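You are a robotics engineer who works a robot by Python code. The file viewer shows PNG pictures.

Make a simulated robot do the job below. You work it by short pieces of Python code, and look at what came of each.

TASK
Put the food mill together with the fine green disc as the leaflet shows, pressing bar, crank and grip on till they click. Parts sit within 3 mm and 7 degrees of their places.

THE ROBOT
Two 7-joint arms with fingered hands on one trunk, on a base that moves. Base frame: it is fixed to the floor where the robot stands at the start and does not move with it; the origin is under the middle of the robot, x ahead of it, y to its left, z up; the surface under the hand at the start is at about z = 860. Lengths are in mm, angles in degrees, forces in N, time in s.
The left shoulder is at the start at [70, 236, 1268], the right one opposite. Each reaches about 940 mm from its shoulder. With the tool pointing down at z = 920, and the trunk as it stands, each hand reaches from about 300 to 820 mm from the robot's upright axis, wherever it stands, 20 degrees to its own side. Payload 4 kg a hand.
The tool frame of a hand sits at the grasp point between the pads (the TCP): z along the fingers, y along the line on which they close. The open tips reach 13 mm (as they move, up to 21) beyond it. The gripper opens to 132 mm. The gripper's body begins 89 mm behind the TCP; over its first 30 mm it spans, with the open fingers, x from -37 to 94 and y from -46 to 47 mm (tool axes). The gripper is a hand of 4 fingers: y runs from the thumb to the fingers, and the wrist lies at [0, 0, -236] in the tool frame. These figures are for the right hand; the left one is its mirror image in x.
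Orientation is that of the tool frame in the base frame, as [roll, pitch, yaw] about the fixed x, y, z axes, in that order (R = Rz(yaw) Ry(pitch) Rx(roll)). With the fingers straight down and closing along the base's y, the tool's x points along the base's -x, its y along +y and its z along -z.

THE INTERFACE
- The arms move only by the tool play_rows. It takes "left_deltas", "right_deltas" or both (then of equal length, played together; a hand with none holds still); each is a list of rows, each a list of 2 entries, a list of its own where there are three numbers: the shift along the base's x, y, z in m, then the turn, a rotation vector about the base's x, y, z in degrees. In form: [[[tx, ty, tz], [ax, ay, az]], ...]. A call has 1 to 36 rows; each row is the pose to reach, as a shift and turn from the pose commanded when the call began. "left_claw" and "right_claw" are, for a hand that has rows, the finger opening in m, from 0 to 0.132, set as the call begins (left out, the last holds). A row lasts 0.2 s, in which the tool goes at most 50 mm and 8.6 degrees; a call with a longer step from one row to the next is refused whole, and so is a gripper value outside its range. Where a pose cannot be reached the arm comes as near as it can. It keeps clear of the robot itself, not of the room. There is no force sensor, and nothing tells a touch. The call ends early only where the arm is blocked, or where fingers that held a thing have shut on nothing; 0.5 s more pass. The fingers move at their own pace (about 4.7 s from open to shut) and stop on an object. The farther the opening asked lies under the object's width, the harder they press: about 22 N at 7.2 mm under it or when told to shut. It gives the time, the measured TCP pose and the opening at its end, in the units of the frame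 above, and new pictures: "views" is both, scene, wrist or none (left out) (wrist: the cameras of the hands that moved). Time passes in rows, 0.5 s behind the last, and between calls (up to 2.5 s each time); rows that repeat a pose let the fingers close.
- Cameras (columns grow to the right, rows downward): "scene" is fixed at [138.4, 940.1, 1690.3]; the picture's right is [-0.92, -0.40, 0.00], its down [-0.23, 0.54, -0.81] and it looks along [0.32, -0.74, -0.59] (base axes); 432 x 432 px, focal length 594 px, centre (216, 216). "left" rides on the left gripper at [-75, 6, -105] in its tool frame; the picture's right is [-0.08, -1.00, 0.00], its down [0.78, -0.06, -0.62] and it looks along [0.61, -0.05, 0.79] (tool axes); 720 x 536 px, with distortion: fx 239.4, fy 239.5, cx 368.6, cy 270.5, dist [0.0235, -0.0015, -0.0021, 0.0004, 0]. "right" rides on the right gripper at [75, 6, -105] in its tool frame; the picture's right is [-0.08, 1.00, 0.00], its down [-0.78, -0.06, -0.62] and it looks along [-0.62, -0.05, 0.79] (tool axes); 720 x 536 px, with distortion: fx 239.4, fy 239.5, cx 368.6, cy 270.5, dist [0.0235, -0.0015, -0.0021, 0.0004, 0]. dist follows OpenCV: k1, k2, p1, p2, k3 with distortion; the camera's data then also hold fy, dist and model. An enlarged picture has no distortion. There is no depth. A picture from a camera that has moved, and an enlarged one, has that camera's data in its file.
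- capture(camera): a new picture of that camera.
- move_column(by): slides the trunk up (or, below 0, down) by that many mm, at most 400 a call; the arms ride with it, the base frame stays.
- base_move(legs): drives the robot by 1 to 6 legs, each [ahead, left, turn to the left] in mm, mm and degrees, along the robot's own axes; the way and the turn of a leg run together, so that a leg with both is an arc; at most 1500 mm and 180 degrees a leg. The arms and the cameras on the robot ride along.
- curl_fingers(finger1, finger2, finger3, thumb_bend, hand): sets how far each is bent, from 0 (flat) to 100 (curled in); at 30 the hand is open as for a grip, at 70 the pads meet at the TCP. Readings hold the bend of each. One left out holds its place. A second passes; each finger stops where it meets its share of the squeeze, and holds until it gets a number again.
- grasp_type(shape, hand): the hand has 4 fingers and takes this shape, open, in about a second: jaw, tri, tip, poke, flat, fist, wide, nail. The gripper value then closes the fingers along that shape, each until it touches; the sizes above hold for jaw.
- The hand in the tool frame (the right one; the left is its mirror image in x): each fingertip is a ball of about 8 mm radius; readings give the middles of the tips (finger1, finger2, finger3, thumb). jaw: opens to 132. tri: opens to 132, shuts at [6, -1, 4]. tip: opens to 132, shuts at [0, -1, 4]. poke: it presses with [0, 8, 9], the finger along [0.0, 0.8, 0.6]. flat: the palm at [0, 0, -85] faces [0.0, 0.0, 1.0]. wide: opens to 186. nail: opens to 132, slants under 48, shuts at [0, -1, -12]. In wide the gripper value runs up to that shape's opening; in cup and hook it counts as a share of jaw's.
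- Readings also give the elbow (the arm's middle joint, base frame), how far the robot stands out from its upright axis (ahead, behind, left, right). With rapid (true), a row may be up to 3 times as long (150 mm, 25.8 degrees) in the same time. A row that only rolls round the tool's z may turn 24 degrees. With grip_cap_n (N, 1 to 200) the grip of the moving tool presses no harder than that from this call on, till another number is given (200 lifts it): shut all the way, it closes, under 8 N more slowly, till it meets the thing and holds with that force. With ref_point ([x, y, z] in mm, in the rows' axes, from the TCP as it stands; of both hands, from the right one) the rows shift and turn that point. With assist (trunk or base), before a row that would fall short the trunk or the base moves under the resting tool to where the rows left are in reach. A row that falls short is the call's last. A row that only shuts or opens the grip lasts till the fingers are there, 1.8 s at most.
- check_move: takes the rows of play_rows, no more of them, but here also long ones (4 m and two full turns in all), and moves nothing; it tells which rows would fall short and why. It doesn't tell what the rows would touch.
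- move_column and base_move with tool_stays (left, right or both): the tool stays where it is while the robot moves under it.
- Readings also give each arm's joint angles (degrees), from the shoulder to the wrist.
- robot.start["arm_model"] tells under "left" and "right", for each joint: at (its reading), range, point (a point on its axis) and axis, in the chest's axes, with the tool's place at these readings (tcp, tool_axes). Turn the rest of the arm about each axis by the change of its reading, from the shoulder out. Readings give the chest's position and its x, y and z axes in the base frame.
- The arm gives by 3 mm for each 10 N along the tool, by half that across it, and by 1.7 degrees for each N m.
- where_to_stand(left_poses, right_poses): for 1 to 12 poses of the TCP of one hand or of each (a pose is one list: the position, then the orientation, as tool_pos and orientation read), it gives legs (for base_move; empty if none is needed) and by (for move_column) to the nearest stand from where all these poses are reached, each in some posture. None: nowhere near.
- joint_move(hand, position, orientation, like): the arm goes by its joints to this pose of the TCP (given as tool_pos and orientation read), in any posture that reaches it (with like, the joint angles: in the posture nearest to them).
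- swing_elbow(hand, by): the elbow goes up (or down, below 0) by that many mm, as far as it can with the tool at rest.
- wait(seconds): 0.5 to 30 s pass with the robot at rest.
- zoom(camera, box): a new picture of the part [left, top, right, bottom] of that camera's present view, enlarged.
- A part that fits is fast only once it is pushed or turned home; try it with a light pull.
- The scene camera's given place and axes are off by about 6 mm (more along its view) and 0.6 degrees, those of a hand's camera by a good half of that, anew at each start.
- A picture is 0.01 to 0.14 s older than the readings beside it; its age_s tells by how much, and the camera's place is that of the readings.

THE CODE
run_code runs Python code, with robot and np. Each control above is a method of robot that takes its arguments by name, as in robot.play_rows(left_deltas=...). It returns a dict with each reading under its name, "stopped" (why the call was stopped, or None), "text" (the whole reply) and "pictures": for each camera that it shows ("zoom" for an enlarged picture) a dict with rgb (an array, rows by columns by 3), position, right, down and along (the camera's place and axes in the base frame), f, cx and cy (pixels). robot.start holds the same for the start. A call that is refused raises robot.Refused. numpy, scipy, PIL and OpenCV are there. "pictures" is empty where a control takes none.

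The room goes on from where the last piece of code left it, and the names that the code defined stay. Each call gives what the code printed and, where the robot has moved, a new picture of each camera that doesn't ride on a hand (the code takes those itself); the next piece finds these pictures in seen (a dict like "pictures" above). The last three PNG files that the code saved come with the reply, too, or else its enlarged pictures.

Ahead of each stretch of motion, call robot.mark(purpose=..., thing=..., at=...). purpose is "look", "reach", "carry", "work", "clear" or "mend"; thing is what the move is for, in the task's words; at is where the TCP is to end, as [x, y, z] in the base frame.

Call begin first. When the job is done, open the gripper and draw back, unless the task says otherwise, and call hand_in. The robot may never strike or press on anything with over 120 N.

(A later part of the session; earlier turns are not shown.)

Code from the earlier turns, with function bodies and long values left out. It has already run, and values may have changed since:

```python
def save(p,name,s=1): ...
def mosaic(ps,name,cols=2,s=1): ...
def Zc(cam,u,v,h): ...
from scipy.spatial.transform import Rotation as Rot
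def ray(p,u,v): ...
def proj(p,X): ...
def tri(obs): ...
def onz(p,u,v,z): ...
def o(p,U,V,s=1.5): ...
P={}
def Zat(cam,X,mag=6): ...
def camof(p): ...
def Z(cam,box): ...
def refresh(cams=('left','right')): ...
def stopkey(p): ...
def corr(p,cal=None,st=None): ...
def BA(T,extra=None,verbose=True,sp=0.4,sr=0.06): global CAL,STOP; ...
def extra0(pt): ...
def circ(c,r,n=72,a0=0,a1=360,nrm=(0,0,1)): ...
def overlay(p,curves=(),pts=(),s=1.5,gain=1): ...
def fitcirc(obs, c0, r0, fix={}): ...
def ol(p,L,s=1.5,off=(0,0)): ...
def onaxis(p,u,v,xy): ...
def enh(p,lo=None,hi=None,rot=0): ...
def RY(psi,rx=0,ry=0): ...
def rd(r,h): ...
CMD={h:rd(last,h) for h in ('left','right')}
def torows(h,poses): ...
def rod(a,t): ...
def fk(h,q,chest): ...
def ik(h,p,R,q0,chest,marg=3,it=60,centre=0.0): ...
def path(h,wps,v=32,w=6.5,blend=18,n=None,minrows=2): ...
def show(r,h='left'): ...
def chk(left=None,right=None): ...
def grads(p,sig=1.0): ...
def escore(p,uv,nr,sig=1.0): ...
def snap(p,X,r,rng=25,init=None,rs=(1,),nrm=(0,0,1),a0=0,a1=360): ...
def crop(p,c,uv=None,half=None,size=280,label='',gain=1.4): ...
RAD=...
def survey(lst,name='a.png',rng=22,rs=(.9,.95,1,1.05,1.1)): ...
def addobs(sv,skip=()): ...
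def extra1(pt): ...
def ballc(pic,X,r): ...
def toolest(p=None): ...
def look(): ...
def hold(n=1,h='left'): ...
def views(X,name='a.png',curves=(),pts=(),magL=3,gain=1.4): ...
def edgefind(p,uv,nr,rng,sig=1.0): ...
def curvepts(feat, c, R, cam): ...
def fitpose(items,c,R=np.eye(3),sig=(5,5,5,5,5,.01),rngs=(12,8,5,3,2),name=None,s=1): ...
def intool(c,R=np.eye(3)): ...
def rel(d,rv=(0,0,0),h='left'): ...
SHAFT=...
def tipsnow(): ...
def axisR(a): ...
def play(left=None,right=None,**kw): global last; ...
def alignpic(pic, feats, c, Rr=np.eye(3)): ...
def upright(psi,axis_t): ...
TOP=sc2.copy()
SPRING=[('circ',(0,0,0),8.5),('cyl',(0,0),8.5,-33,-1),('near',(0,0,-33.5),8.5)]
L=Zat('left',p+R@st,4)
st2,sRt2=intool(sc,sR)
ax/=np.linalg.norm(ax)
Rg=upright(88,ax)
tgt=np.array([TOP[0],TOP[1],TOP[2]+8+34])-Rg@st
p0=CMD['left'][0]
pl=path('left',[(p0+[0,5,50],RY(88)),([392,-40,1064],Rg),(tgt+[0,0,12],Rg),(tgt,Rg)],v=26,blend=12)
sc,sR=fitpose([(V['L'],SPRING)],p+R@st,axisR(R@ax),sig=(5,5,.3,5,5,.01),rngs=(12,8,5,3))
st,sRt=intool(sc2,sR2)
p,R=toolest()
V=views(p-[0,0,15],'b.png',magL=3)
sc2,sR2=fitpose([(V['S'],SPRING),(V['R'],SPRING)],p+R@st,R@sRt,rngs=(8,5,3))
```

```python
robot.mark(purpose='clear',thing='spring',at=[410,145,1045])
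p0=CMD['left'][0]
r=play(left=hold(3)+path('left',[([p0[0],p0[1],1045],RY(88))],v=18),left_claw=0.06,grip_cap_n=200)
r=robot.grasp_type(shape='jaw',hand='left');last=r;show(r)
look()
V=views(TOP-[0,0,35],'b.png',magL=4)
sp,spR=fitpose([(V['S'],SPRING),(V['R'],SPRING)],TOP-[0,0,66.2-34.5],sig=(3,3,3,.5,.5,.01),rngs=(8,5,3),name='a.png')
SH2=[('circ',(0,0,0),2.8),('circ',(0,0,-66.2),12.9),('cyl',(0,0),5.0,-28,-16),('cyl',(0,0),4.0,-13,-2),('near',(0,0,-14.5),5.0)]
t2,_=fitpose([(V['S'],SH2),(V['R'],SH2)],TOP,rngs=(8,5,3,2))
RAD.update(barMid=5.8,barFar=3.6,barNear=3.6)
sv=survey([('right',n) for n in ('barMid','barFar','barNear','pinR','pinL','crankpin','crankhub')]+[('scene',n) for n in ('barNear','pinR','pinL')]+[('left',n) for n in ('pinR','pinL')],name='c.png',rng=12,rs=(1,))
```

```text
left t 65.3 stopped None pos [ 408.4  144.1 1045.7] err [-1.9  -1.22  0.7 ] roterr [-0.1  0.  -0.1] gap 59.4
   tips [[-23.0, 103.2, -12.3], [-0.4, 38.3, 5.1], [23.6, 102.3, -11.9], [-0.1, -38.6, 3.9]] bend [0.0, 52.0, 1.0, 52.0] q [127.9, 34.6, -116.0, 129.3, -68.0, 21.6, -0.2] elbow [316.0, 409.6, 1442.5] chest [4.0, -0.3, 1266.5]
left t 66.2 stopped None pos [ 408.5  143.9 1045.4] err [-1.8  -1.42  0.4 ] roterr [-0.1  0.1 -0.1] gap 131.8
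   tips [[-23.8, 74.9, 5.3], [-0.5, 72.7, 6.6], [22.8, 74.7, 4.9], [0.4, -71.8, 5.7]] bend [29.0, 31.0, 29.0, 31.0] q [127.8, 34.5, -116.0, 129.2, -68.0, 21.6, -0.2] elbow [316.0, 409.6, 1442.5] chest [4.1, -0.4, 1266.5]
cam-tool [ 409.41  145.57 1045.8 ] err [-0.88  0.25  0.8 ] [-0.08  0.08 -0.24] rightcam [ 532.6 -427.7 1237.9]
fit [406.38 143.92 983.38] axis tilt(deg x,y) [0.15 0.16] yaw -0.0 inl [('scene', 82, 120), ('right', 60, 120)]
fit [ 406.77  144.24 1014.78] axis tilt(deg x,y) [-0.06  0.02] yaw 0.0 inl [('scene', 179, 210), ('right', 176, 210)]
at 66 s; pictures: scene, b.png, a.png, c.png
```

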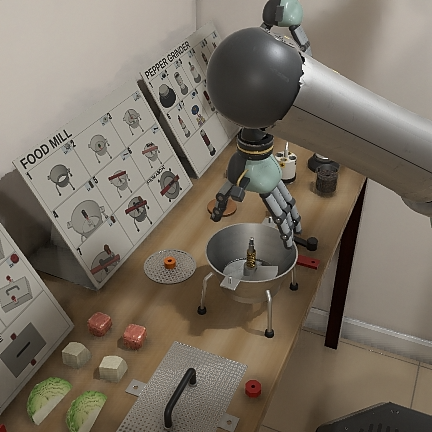

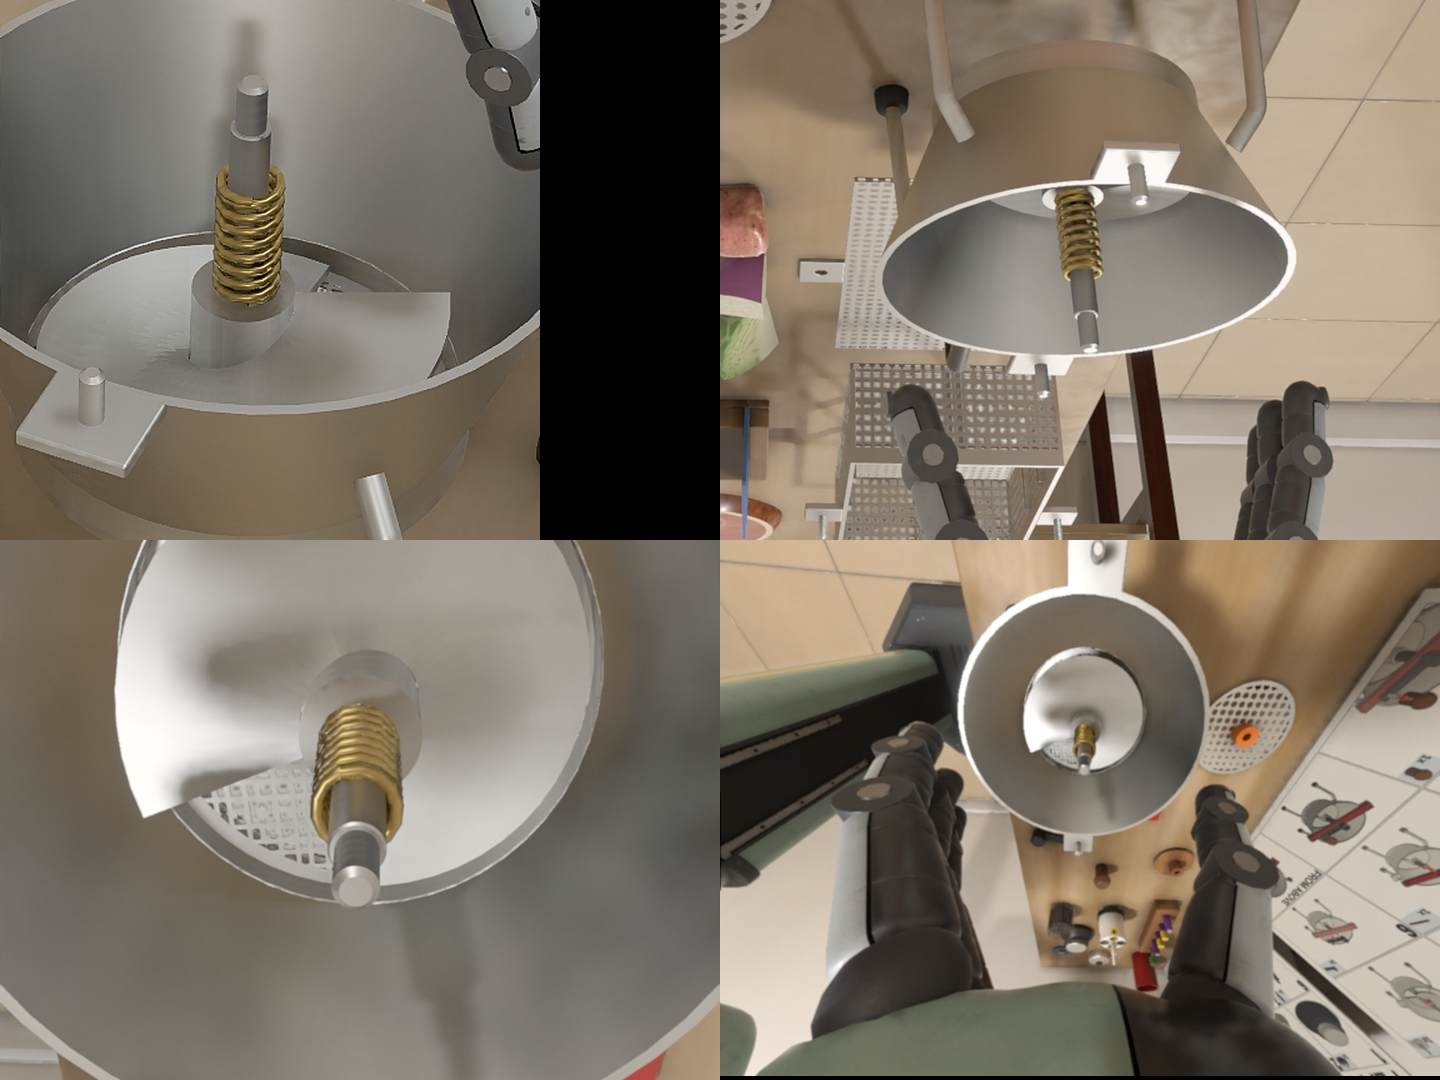

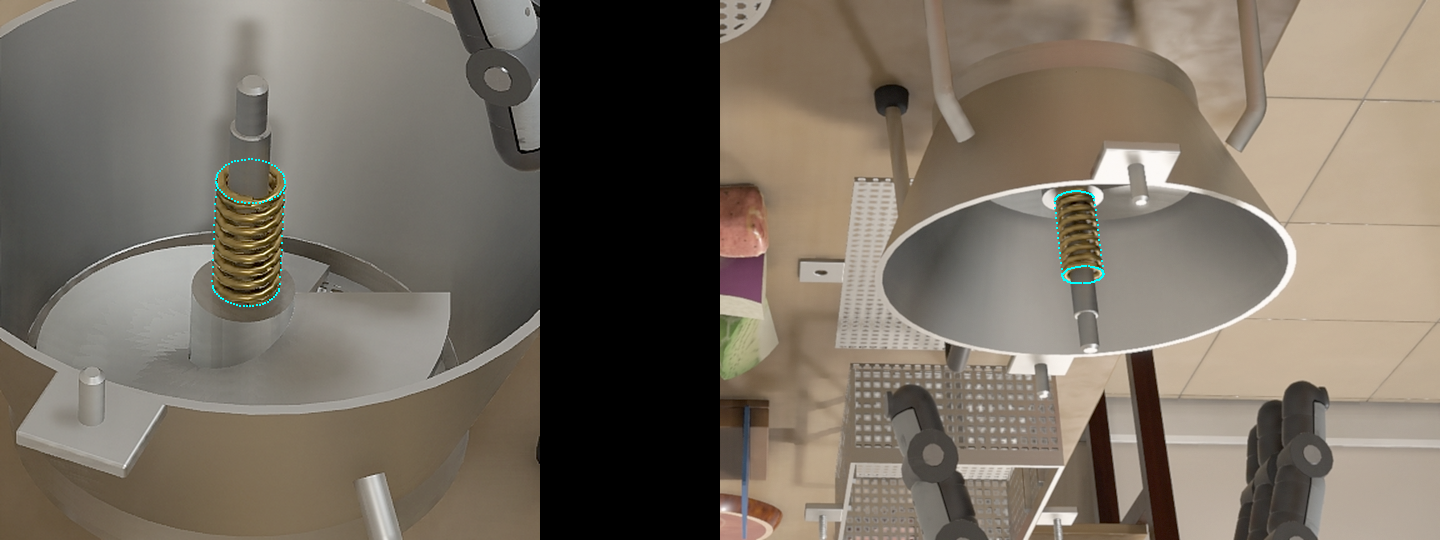

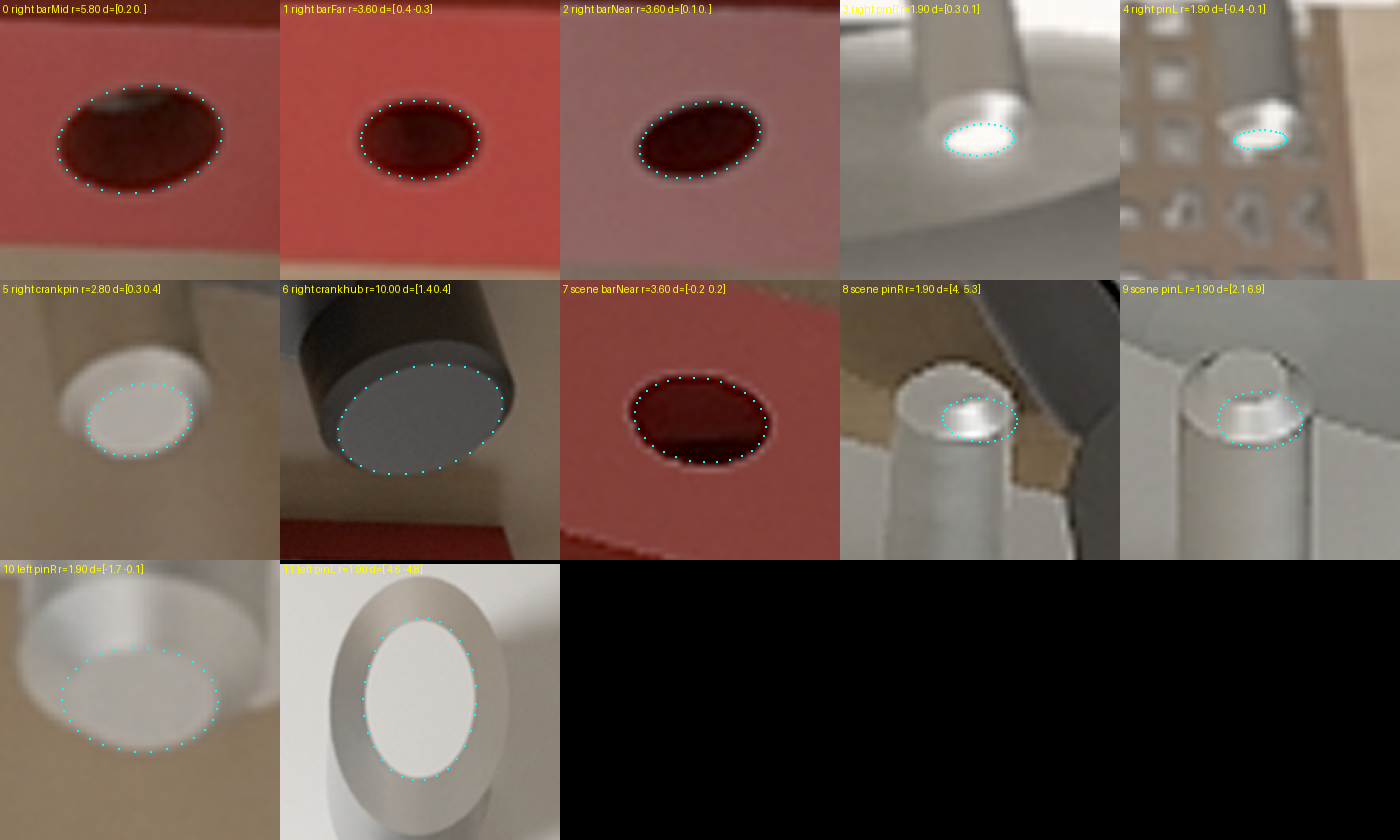

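```python
robot.mark(purpose='reach',thing='bar',at=[457,-7,874])
pl=path('left',[([457,-20,1038],RY(165)),([457,-20,990],RY(180)),([457,-9,897],RY(180))],v=26,w=7,blend=14)
print(np.array([p for p,R in pl]));assert chk(left=pl)
r=play(left=pl,left_claw=0.036)
look();p,R=toolest()
V=views(p-[0,0,20],'b.png',magL=2)
hl=np.linalg.norm(P['barFar']-P['barNear'])/2;print(hl)
BAR=[('circ',(0,0,0),5.8),('circ',(hl,0,0),3.6),('circ',(-hl,0,0),3.6),('line',(-108,12,0),(108,12,0),60),('line',(-108,-12,0),(108,-12,0),60),('line',(hl+12,-11,0),(hl+12,11,0),15),('line',(-hl-12,-11,0),(-hl-12,11,0),15)]
La=Zat('left',P['barMid'],3);Lb=Zat('left',P['barFar'],4)
bc,bR=fitpose([(La,BAR),(Lb,BAR)],P['barMid'],sig=(5,5,5,.1,.1,2),rngs=(16,12,8,5,3,2),name='a.png');print(intool(bc)[0])
mosaic([overlay(Zat('scene',[440,35,975],3.5),s=1.5,gain=1.4),overlay(Zat('right',[440,35,975],4),s=1.2,gain=1.4)],'c.png')
```

```text
[[ 411.4  141.5 1044.8]
 [ 414.5  130.4 1044.4]
 [ 418.7  115.6 1043.7]
 [ 422.9  100.8 1043.1]
 [ 427.1   86.  1042.5]
 [ 431.2   71.2 1041.9]
 [ 435.4   56.4 1041.2]
 [ 439.6   41.6 1040.6]
 [ 443.8   26.8 1040. ]
 [ 448.    11.9 1039.4]
 [ 452.1   -2.8 1038.7]
 [ 455.7  -15.5 1034.9]
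 [ 456.9  -19.8 1019.1]
 [ 457.   -19.7  997.1]
 [ 457.   -17.9  973. ]
 [ 457.   -15.   947.6]
 [ 457.   -12.   922.2]
 [ 457.    -9.7  903.2]
 [ 457.    -9.   897. ]]
left t 70.5 stopped None pos [456.8  -9.3 898.5] err [-0.2 -0.3  1.5] roterr [ 0.2  0.2 -0.3] gap 35.9
   tips [[-22.7, 26.6, 4.5], [0.5, 26.2, 5.2], [23.5, 25.7, 5.3], [0.1, -28.5, 3.6]] bend [59.0, 59.0, 59.0, 59.0] q [103.3, 6.1, -116.2, 101.6, -63.5, 8.2, 94.1] elbow [409.6, 245.5, 1335.3] chest [4.6, -2.1, 1267.2]
cam-tool [457.74  -7.81 898.46] err [0.74 1.19 1.46] [ 0.27  0.21 -0.23] rightcam [ 532.6 -428.3 1237.8]
96.41153058076088
fit [418.15  -5.87 868.09] axis tilt(deg x,y) [ 0.02 -0.  ] yaw 0.01 inl [('left', 108, 330), ('left', 115, 330)]
[-39.5  -1.6  30.5]
at 71 s; pictures: scene, b.png, a.png, c.png
```

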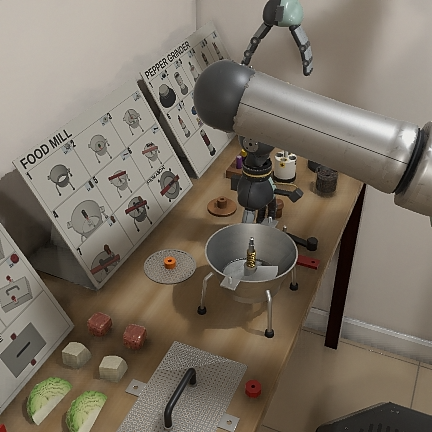

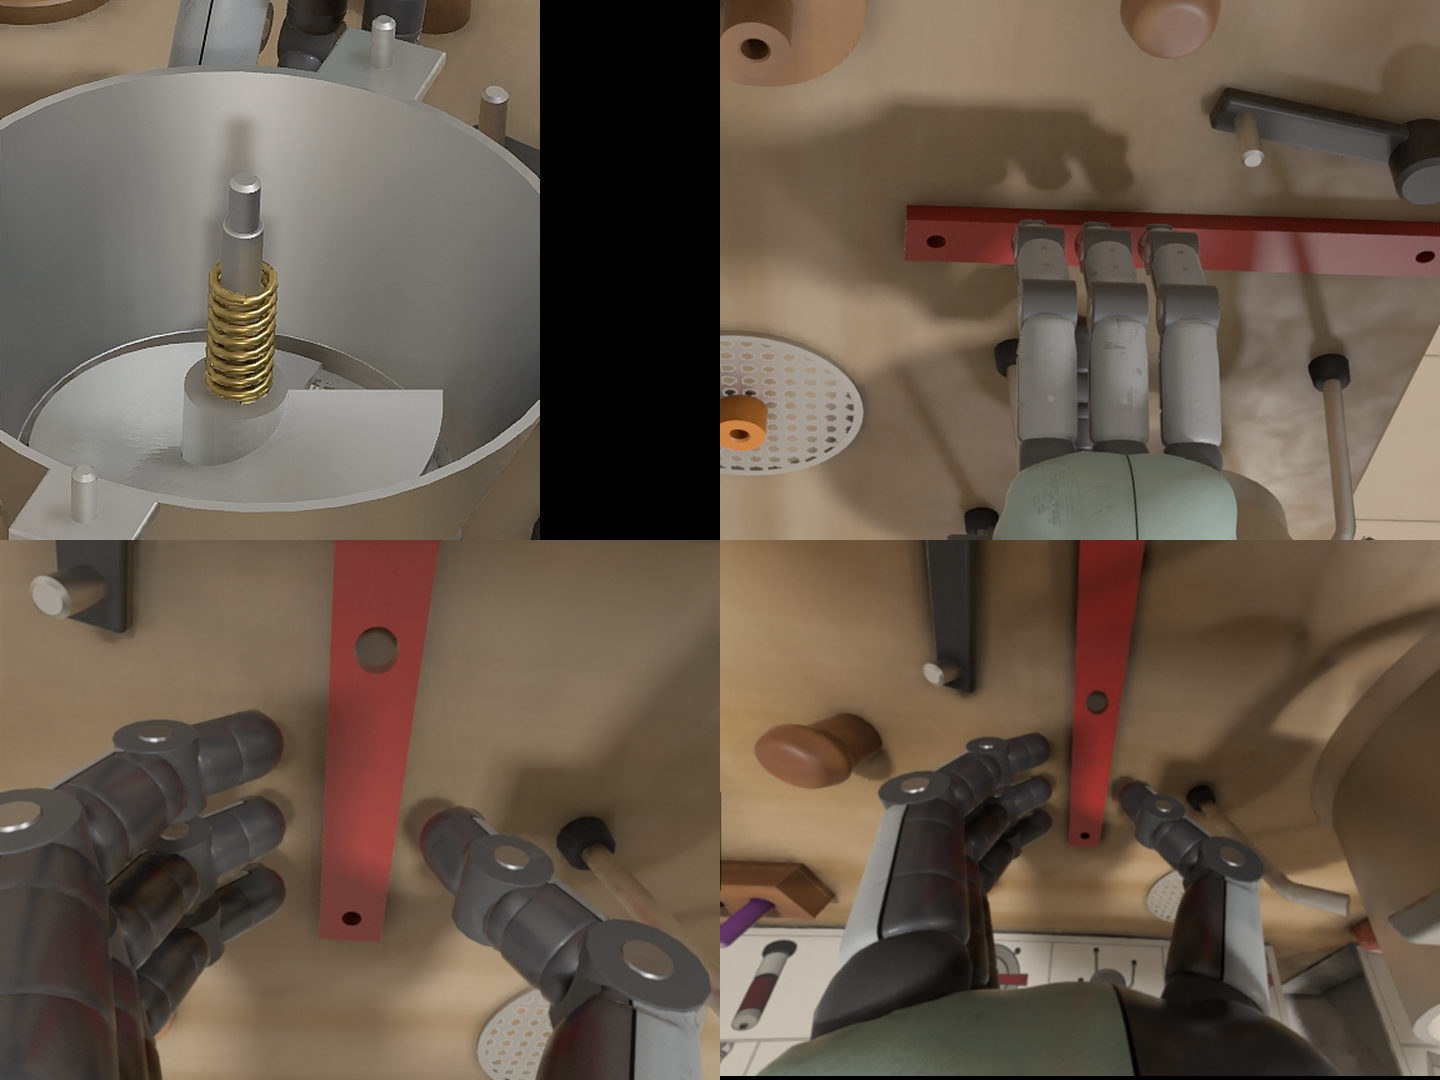

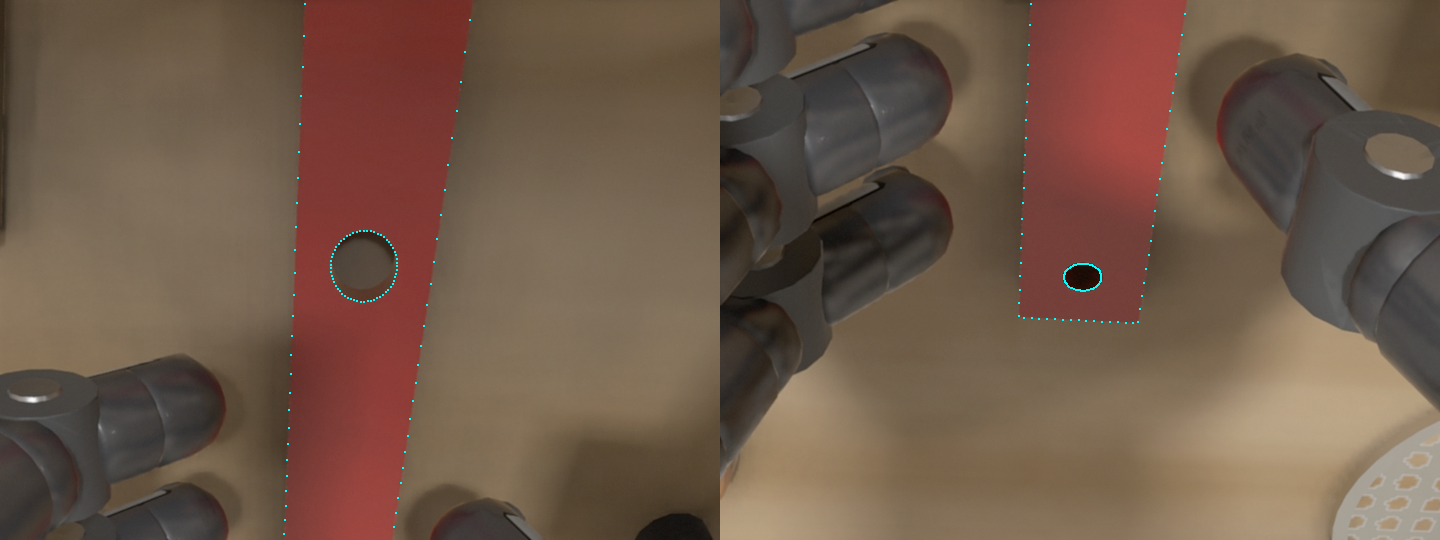

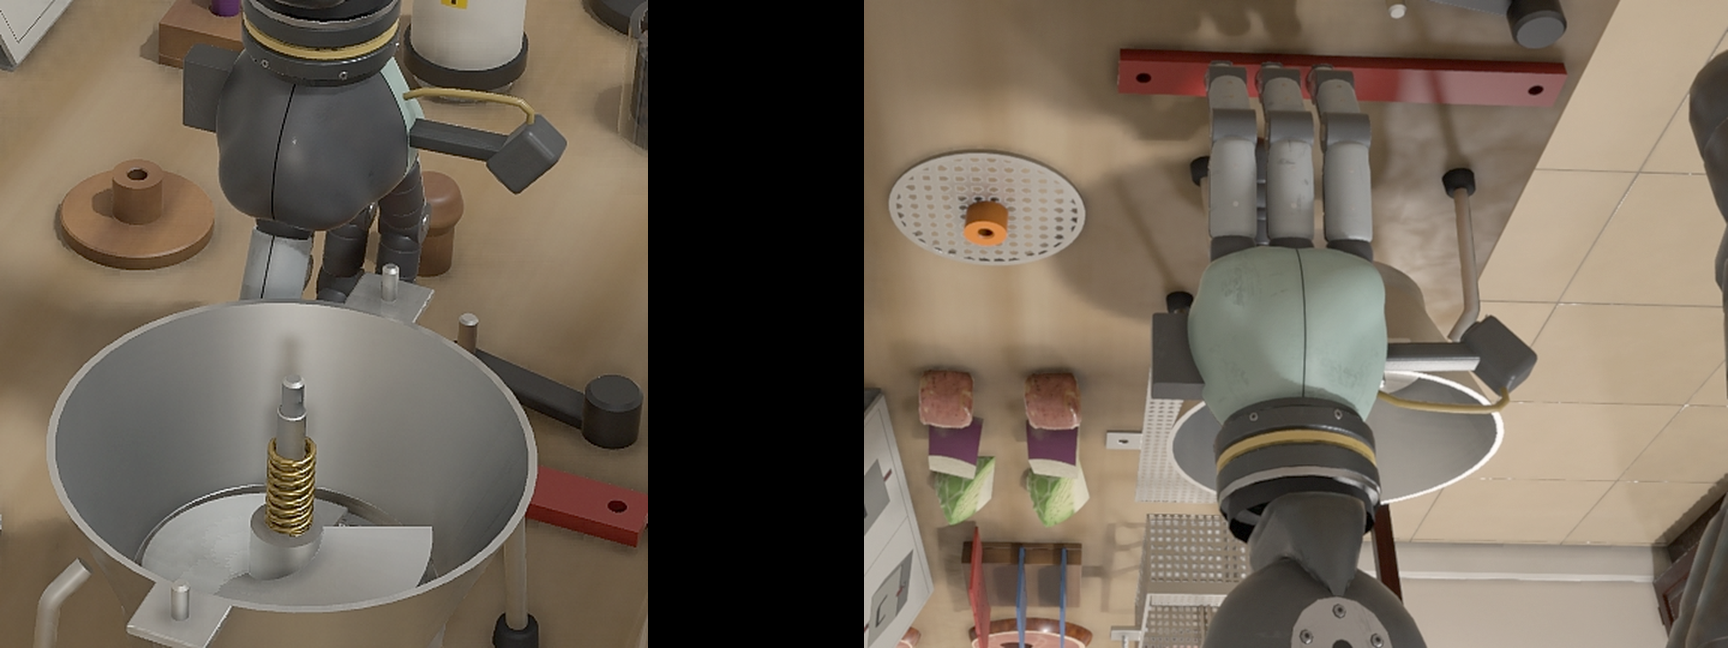

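```python
r=play(left=path('left',[rel([-2,2.4,-24.7],[-.2,-.2,.25])],v=9))
look()
La=Zat('left',P['barMid'],3);Lb=Zat('left',P['barFar'],4)
bc,bR=fitpose([(La,BAR),(Lb,BAR)],P['barMid']+[1,.5,0],sig=(5,5,5,.1,.1,2),rngs=(16,12,8,5,3,2));bt,bRt=intool(bc,bR);print(bt)
if 4.8<bt[2]<6.7 and abs(bt[1]-1)<2:
    r=play(left=hold(1),left_claw=0.0,grip_cap_n=10)
    look();p,R=toolest()
    La=Zat('left',P['barMid'],3);Lb=Zat('left',P['barFar'],4)
    bc,bR=fitpose([(La,BAR),(Lb,BAR)],p+R@bt,sig=(5,5,5,3,2,2),rngs=(16,12,8,5,3,2),name='a.png');bt,bRt=intool(bc,bR);print(bt)
V=views(CMD['left'][0]-[0,0,5],'b.png',magL=3)
```

```text
left t 71.8 stopped None pos [453.9  -6.5 875. ] err [-1.1  0.1  2.7] roterr [0.1  0.1  0.15] gap 35.9
   tips [[-22.7, 26.6, 4.5], [0.5, 26.2, 5.2], [23.5, 25.7, 5.3], [0.5, -26.9, 3.8]] bend [59.0, 59.0, 59.0, 59.0] q [100.5, 6.3, -117.6, 101.1, -62.1, 5.2, 94.0] elbow [413.5, 246.7, 1318.6] chest [4.5, -2.1, 1268.7]
cam-tool [453.51  -6.71 874.63] err [-1.49 -0.11  2.33] [0.2  0.17 0.13] rightcam [ 532.1 -428.1 1238.1]
fit [416.48  -8.3  868.74] axis tilt(deg x,y) [ 0.04 -0.  ] yaw 0.07 inl [('left', 103, 330), ('left', 114, 330)]
[-37.    1.3   5.9]
left t 73.7 stopped None pos [454.3  -6.3 875.1] err [-0.7  0.3  2.8] roterr [ 0.2  -0.1   0.05] gap 19.3
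   tips [[-23.1, 14.6, 4.6], [0.4, 14.3, 5.4], [22.9, 13.6, 5.5], [-0.6, -21.9, 3.5]] bend [66.0, 66.0, 66.0, 62.0] q [100.6, 6.3, -117.6, 101.2, -62.1, 5.0, 94.1] elbow [413.5, 246.7, 1318.6] chest [4.5, -2.0, 1268.6]
cam-tool [455.7   -5.74 873.05] err [0.7  0.86 0.75] [0.22 0.01 0.15] rightcam [ 532.3 -428.1 1237.9]
fit [418.17  -4.25 867.6 ] axis tilt(deg x,y) [0.41 0.66] yaw -4.0 inl [('left', 66, 330), ('left', 15, 330)]
[-37.5  -1.7   5.3]
at 74 s; pictures: scene, a.png, b.png
```

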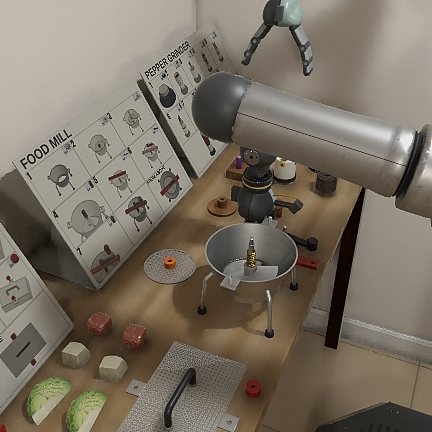

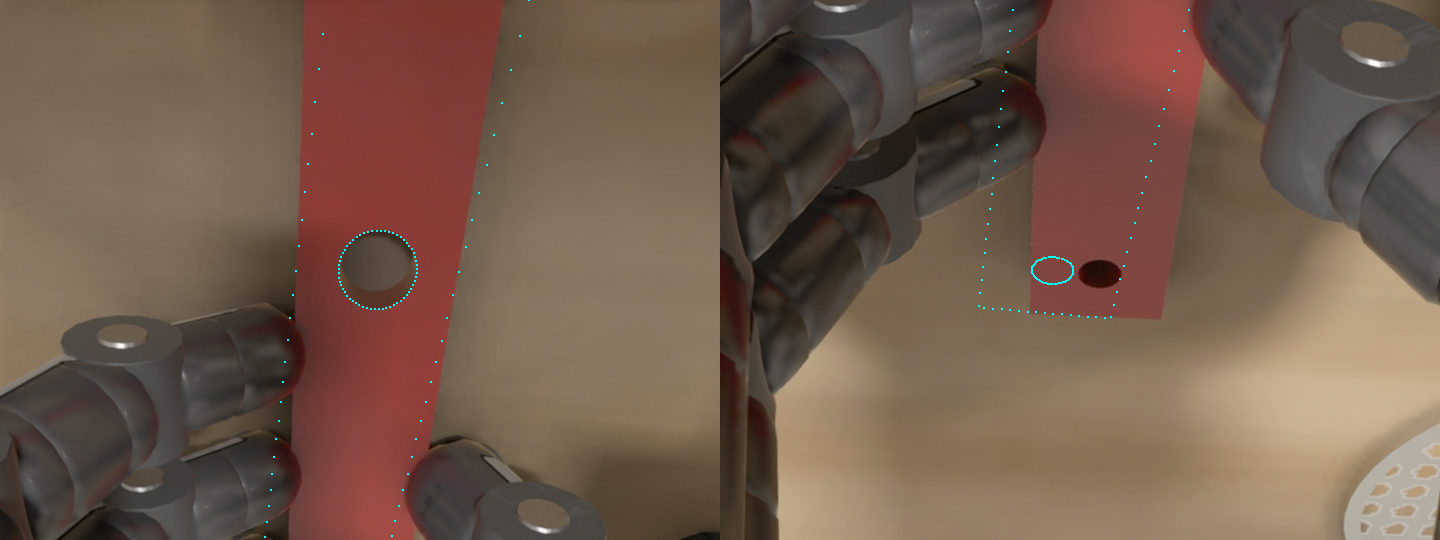

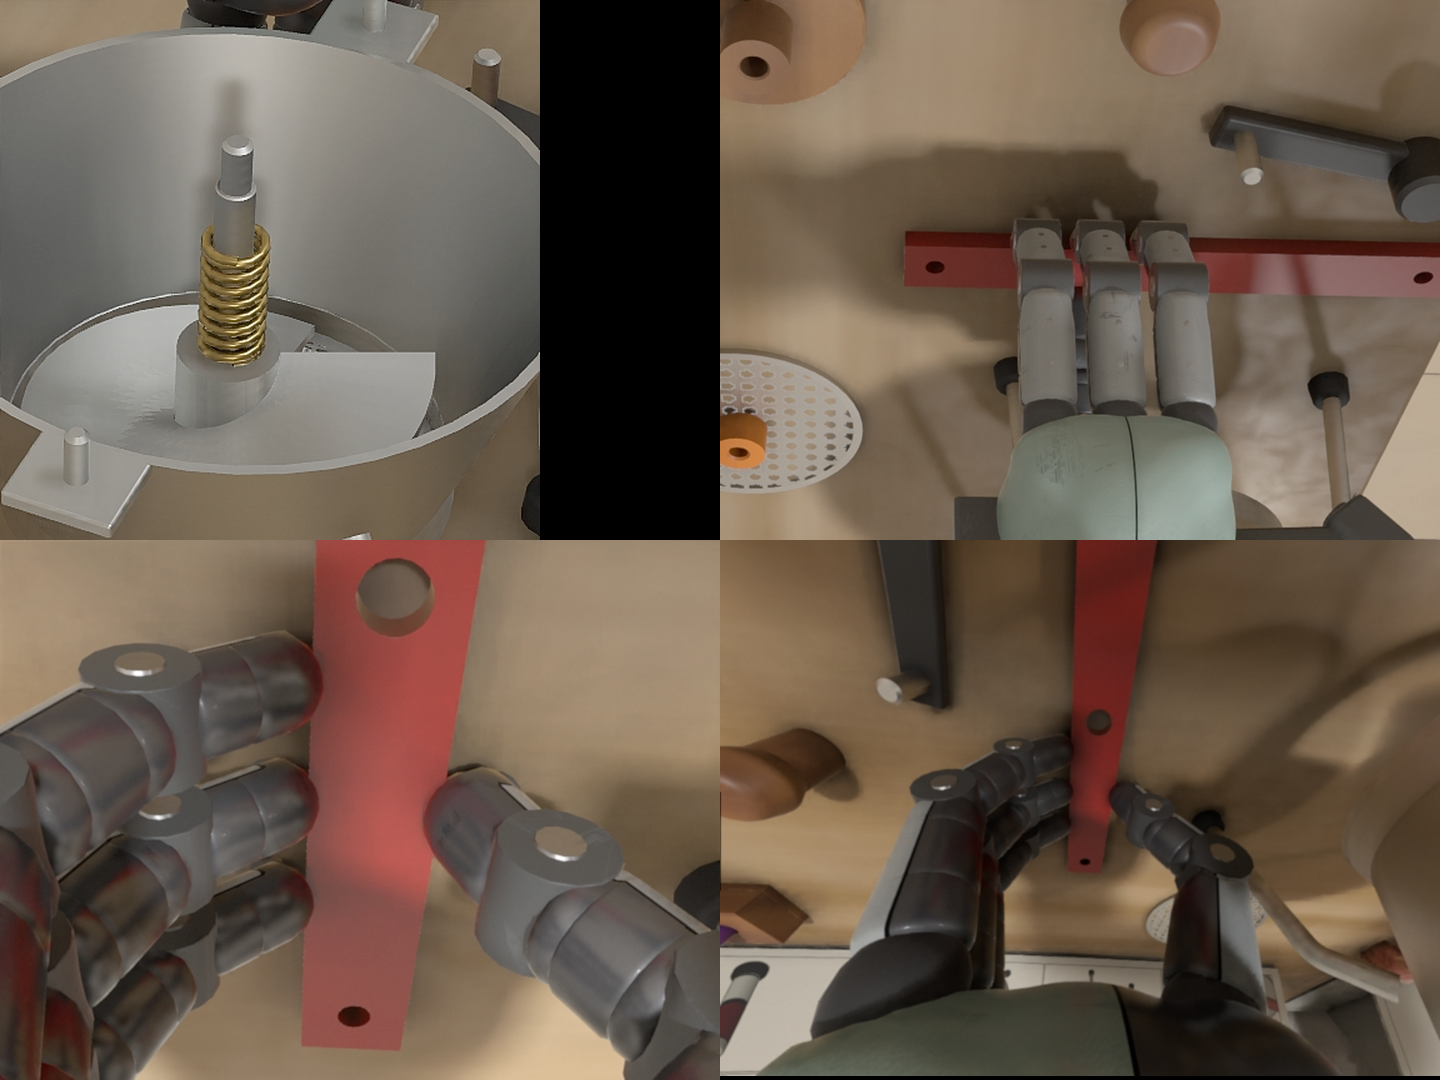

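```python
bc,bR=fitpose([(La,BAR),(Lb,BAR)],bc,Rot.from_euler('z',.7,degrees=True).as_matrix(),sig=(5,5,5,3,2,2),rngs=(12,8,5,3,2));bt,bRt=intool(bc,bR);print(bt)
robot.mark(purpose='carry',thing='bar',at=[405,107,1000])
r=play(left=path('left',[rel([0,-2,18])],v=5))
look();p,R=toolest()
def barfitL(bt,bRt,name='a.png',rngs=(16,12,8,5,3,2)):
    p,R=toolest();c=p+R@bt;Rb=R@bRt
    La=Zat('left',c,3);Lb=Zat('left',c+Rb[:,0]*hl,4)
    bc,bR=fitpose([(La,BAR),(Lb,BAR)],c,Rb,sig=(5,5,5,3,3,2),rngs=rngs,name=name);a,b=intool(bc,bR);print('in tool',a,'at grip',a+b[:,0]*37);return bc,bR,a,b
bc,bR,bt2,bRt2=barfitL(bt+[0,1.5,0],bRt)
V=views(p-[30,0,5],'b.png',magL=3)
```

```text
fit [418.2   -4.26 867.44] axis tilt(deg x,y) [ 0.28 -0.4 ] yaw 0.89 inl [('left', 98, 330), ('left', 104, 330)]
[-37.5  -1.7   5.5]
left t 75.2 stopped None pos [454.4 -10.6 892.1] err [-0.6 -2.   1.8] roterr [ 0.   -0.    0.25] gap 14.8
   tips [[-23.7, 10.8, 3.6], [0.5, 11.0, 4.3], [23.0, 11.4, 4.0], [-0.2, -15.8, 3.1]] bend [68.0, 69.0, 69.0, 65.0] q [102.1, 6.7, -116.0, 102.2, -63.4, 6.3, 94.7] elbow [412.1, 245.5, 1327.1] chest [5.0, -2.2, 1268.6]
cam-tool [453.83  -7.16 891.14] err [-1.17  1.44  0.84] [-0.01 -0.    0.14] rightcam [ 532.5 -428.2 1237.9]
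fit [413.12  -8.24 888.38] axis tilt(deg x,y) [ 0.67 12.92] yaw 3.7 inl [('left', 7, 330), ('left', 78, 330)]
in tool [-40.7   0.8   2.6] at grip [-3.8 -1.3  3.7]
at 75 s; pictures: scene, a.png, b.png
```

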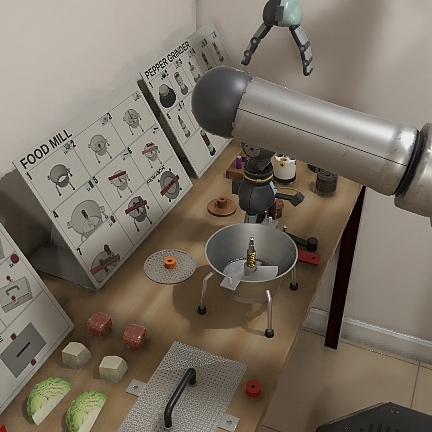

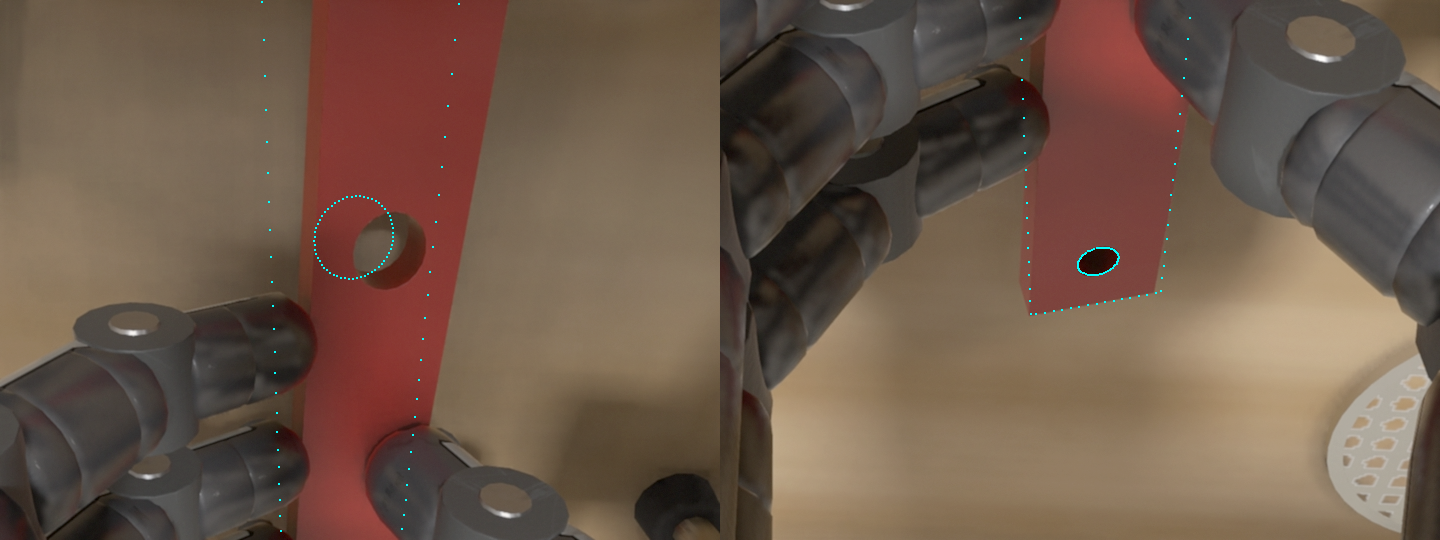

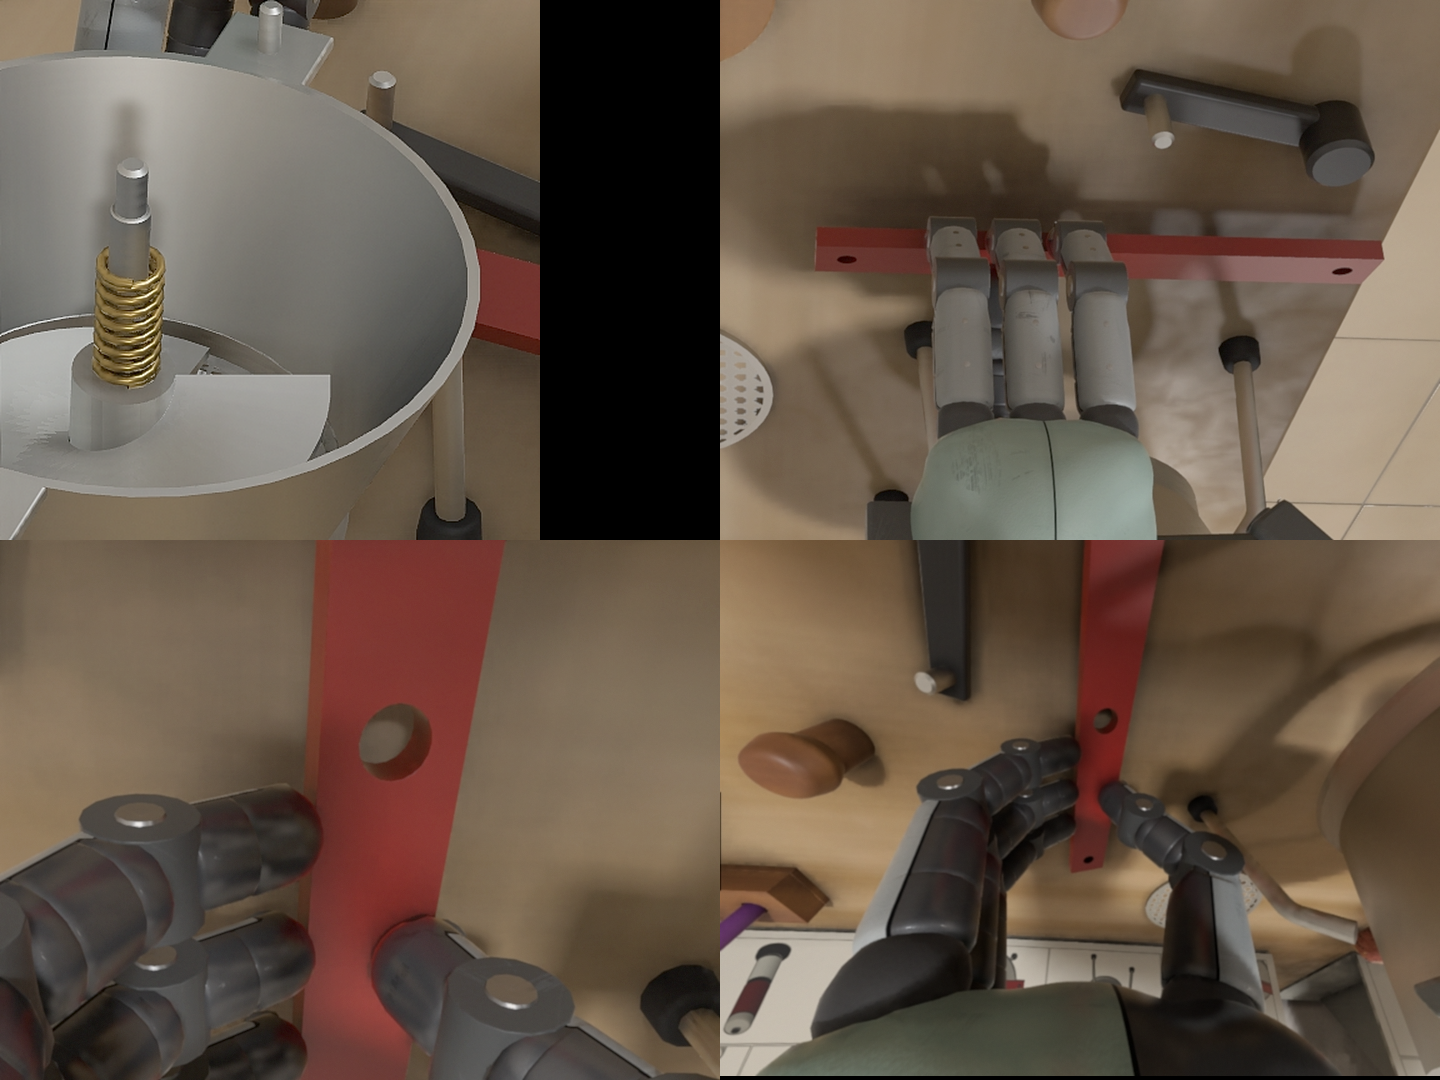

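```python
p,R=toolest()
c0=p+R@np.array([-37.5,-4.5,7]);Rb=Rot.from_euler('xyz',[-20,0,.5],degrees=True).as_matrix()
La=Zat('left',c0,3);Lb=Zat('left',c0+[hl,0,0],4)
bc,bR=fitpose([(La,BAR),(Lb,BAR)],c0,Rb,sig=(5,5,5,15,3,2),rngs=(16,12,8,5,3,2),name='a.png');bt2,bRt2=intool(bc,bR);print(bt2,bt2+37*bRt2[:,0])
for sy in (-12,12):
    for sz in (0,-8): print(sy,sz,bt2+bRt2@[37,sy,sz])
print(tipsnow());print(CMD['left'][0])
mosaic([overlay(Zat('left',p+R@[0,-8,7],6),s=1.5,gain=2)],'b.png',1)
```

```text
fit [416.36  -2.34 882.59] axis tilt(deg x,y) [-0.28 16.06] yaw 0.33 inl [('left', 92, 330), ('left', 95, 330)]
[-37.5  -5.1   8.4] [-0.5 -5.1  8.4]
-12 0 [-0.5  6.5  5.1]
-12 -8 [-0.5  8.7 12.8]
12 0 [ -0.5 -16.6  11.7]
12 -8 [ -0.5 -14.4  19.4]
every row is in reach
left fingertips at the last pose, as now bent (base frame): [[432.0, -20.0, 886.0], [455.0, -20.0, 887.0], [478.0, -20.0, 887.0], [455.0, 7.0, 888.0]]
[455.   -8.6 890.3]
at 75 s; pictures: scene, a.png, b.png
```

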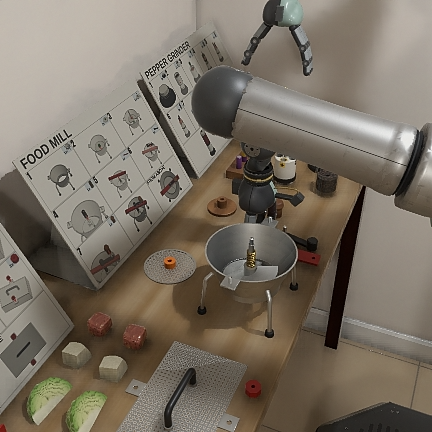

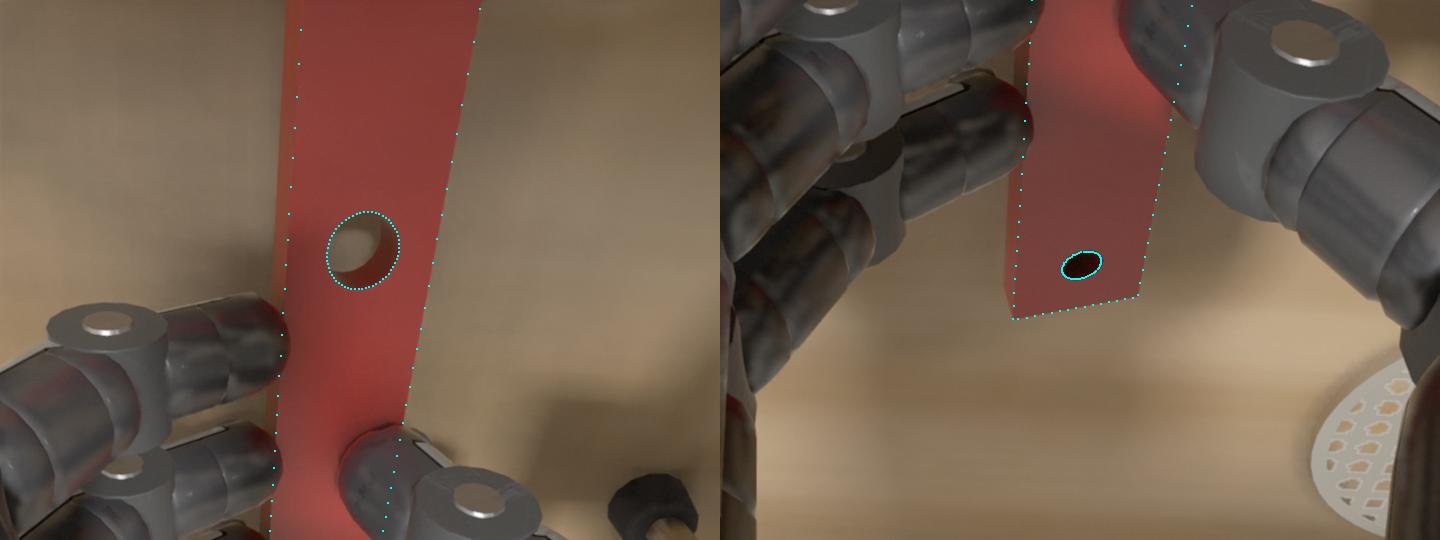

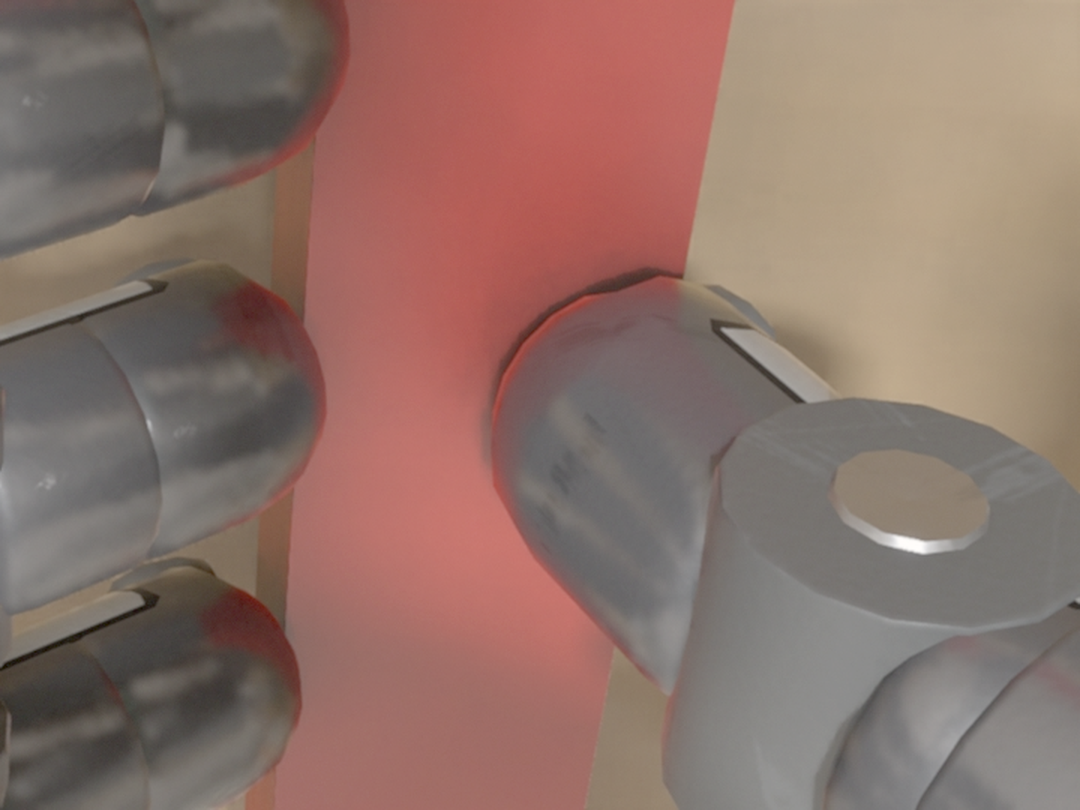

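```python
bt,bRt=bt2,bRt2
pl=path('left',[rel([0,-4,10],[16,0,0])],w=3);print(len(pl));assert chk(left=pl)
r=play(left=pl)
look();p,R=toolest()
bc,bR,bt2,bRt2=barfitL(bt,bRt)
with np.printoptions(precision=2):
    for sy in (-12,12): print(bt+bRt@[37,sy,0],bt2+bRt2@[37,sy,0])
V=views(p-[30,0,5],'b.png',magL=3)
```

```text
8
left t 77.2 stopped None pos [455.  -13.6 900.9] err [ 0.  -1.   0.6] roterr [0.2  0.06 0.22] gap 14.8
   tips [[-23.7, 10.8, 3.6], [0.5, 11.0, 4.3], [23.0, 11.4, 4.0], [-0.2, -15.8, 3.1]] bend [68.0, 69.0, 69.0, 65.0] q [106.7, -10.5, -121.9, 90.5, -71.4, 18.3, 96.9] elbow [398.3, 146.4, 1351.1] chest [4.3, -2.7, 1267.6]
cam-tool [454.41 -13.09 899.92] err [-0.59 -0.49 -0.38] [0.11 0.22 0.09] rightcam [ 532.5 -428.2 1237.8]
fit [416.96  -5.97 892.96] axis tilt(deg x,y) [-0.16  0.13] yaw 0.23 inl [('left', 94, 330), ('left', 102, 330)]
in tool [-37.4  -5.1   8.7] at grip [-0.4 -5.1  8.6]
[-0.48  6.46  5.09] [-0.43  6.42  5.28]
[ -0.45 -16.6   11.73] [ -0.41 -16.64  11.91]
at 77 s; pictures: scene, a.png, b.png
```

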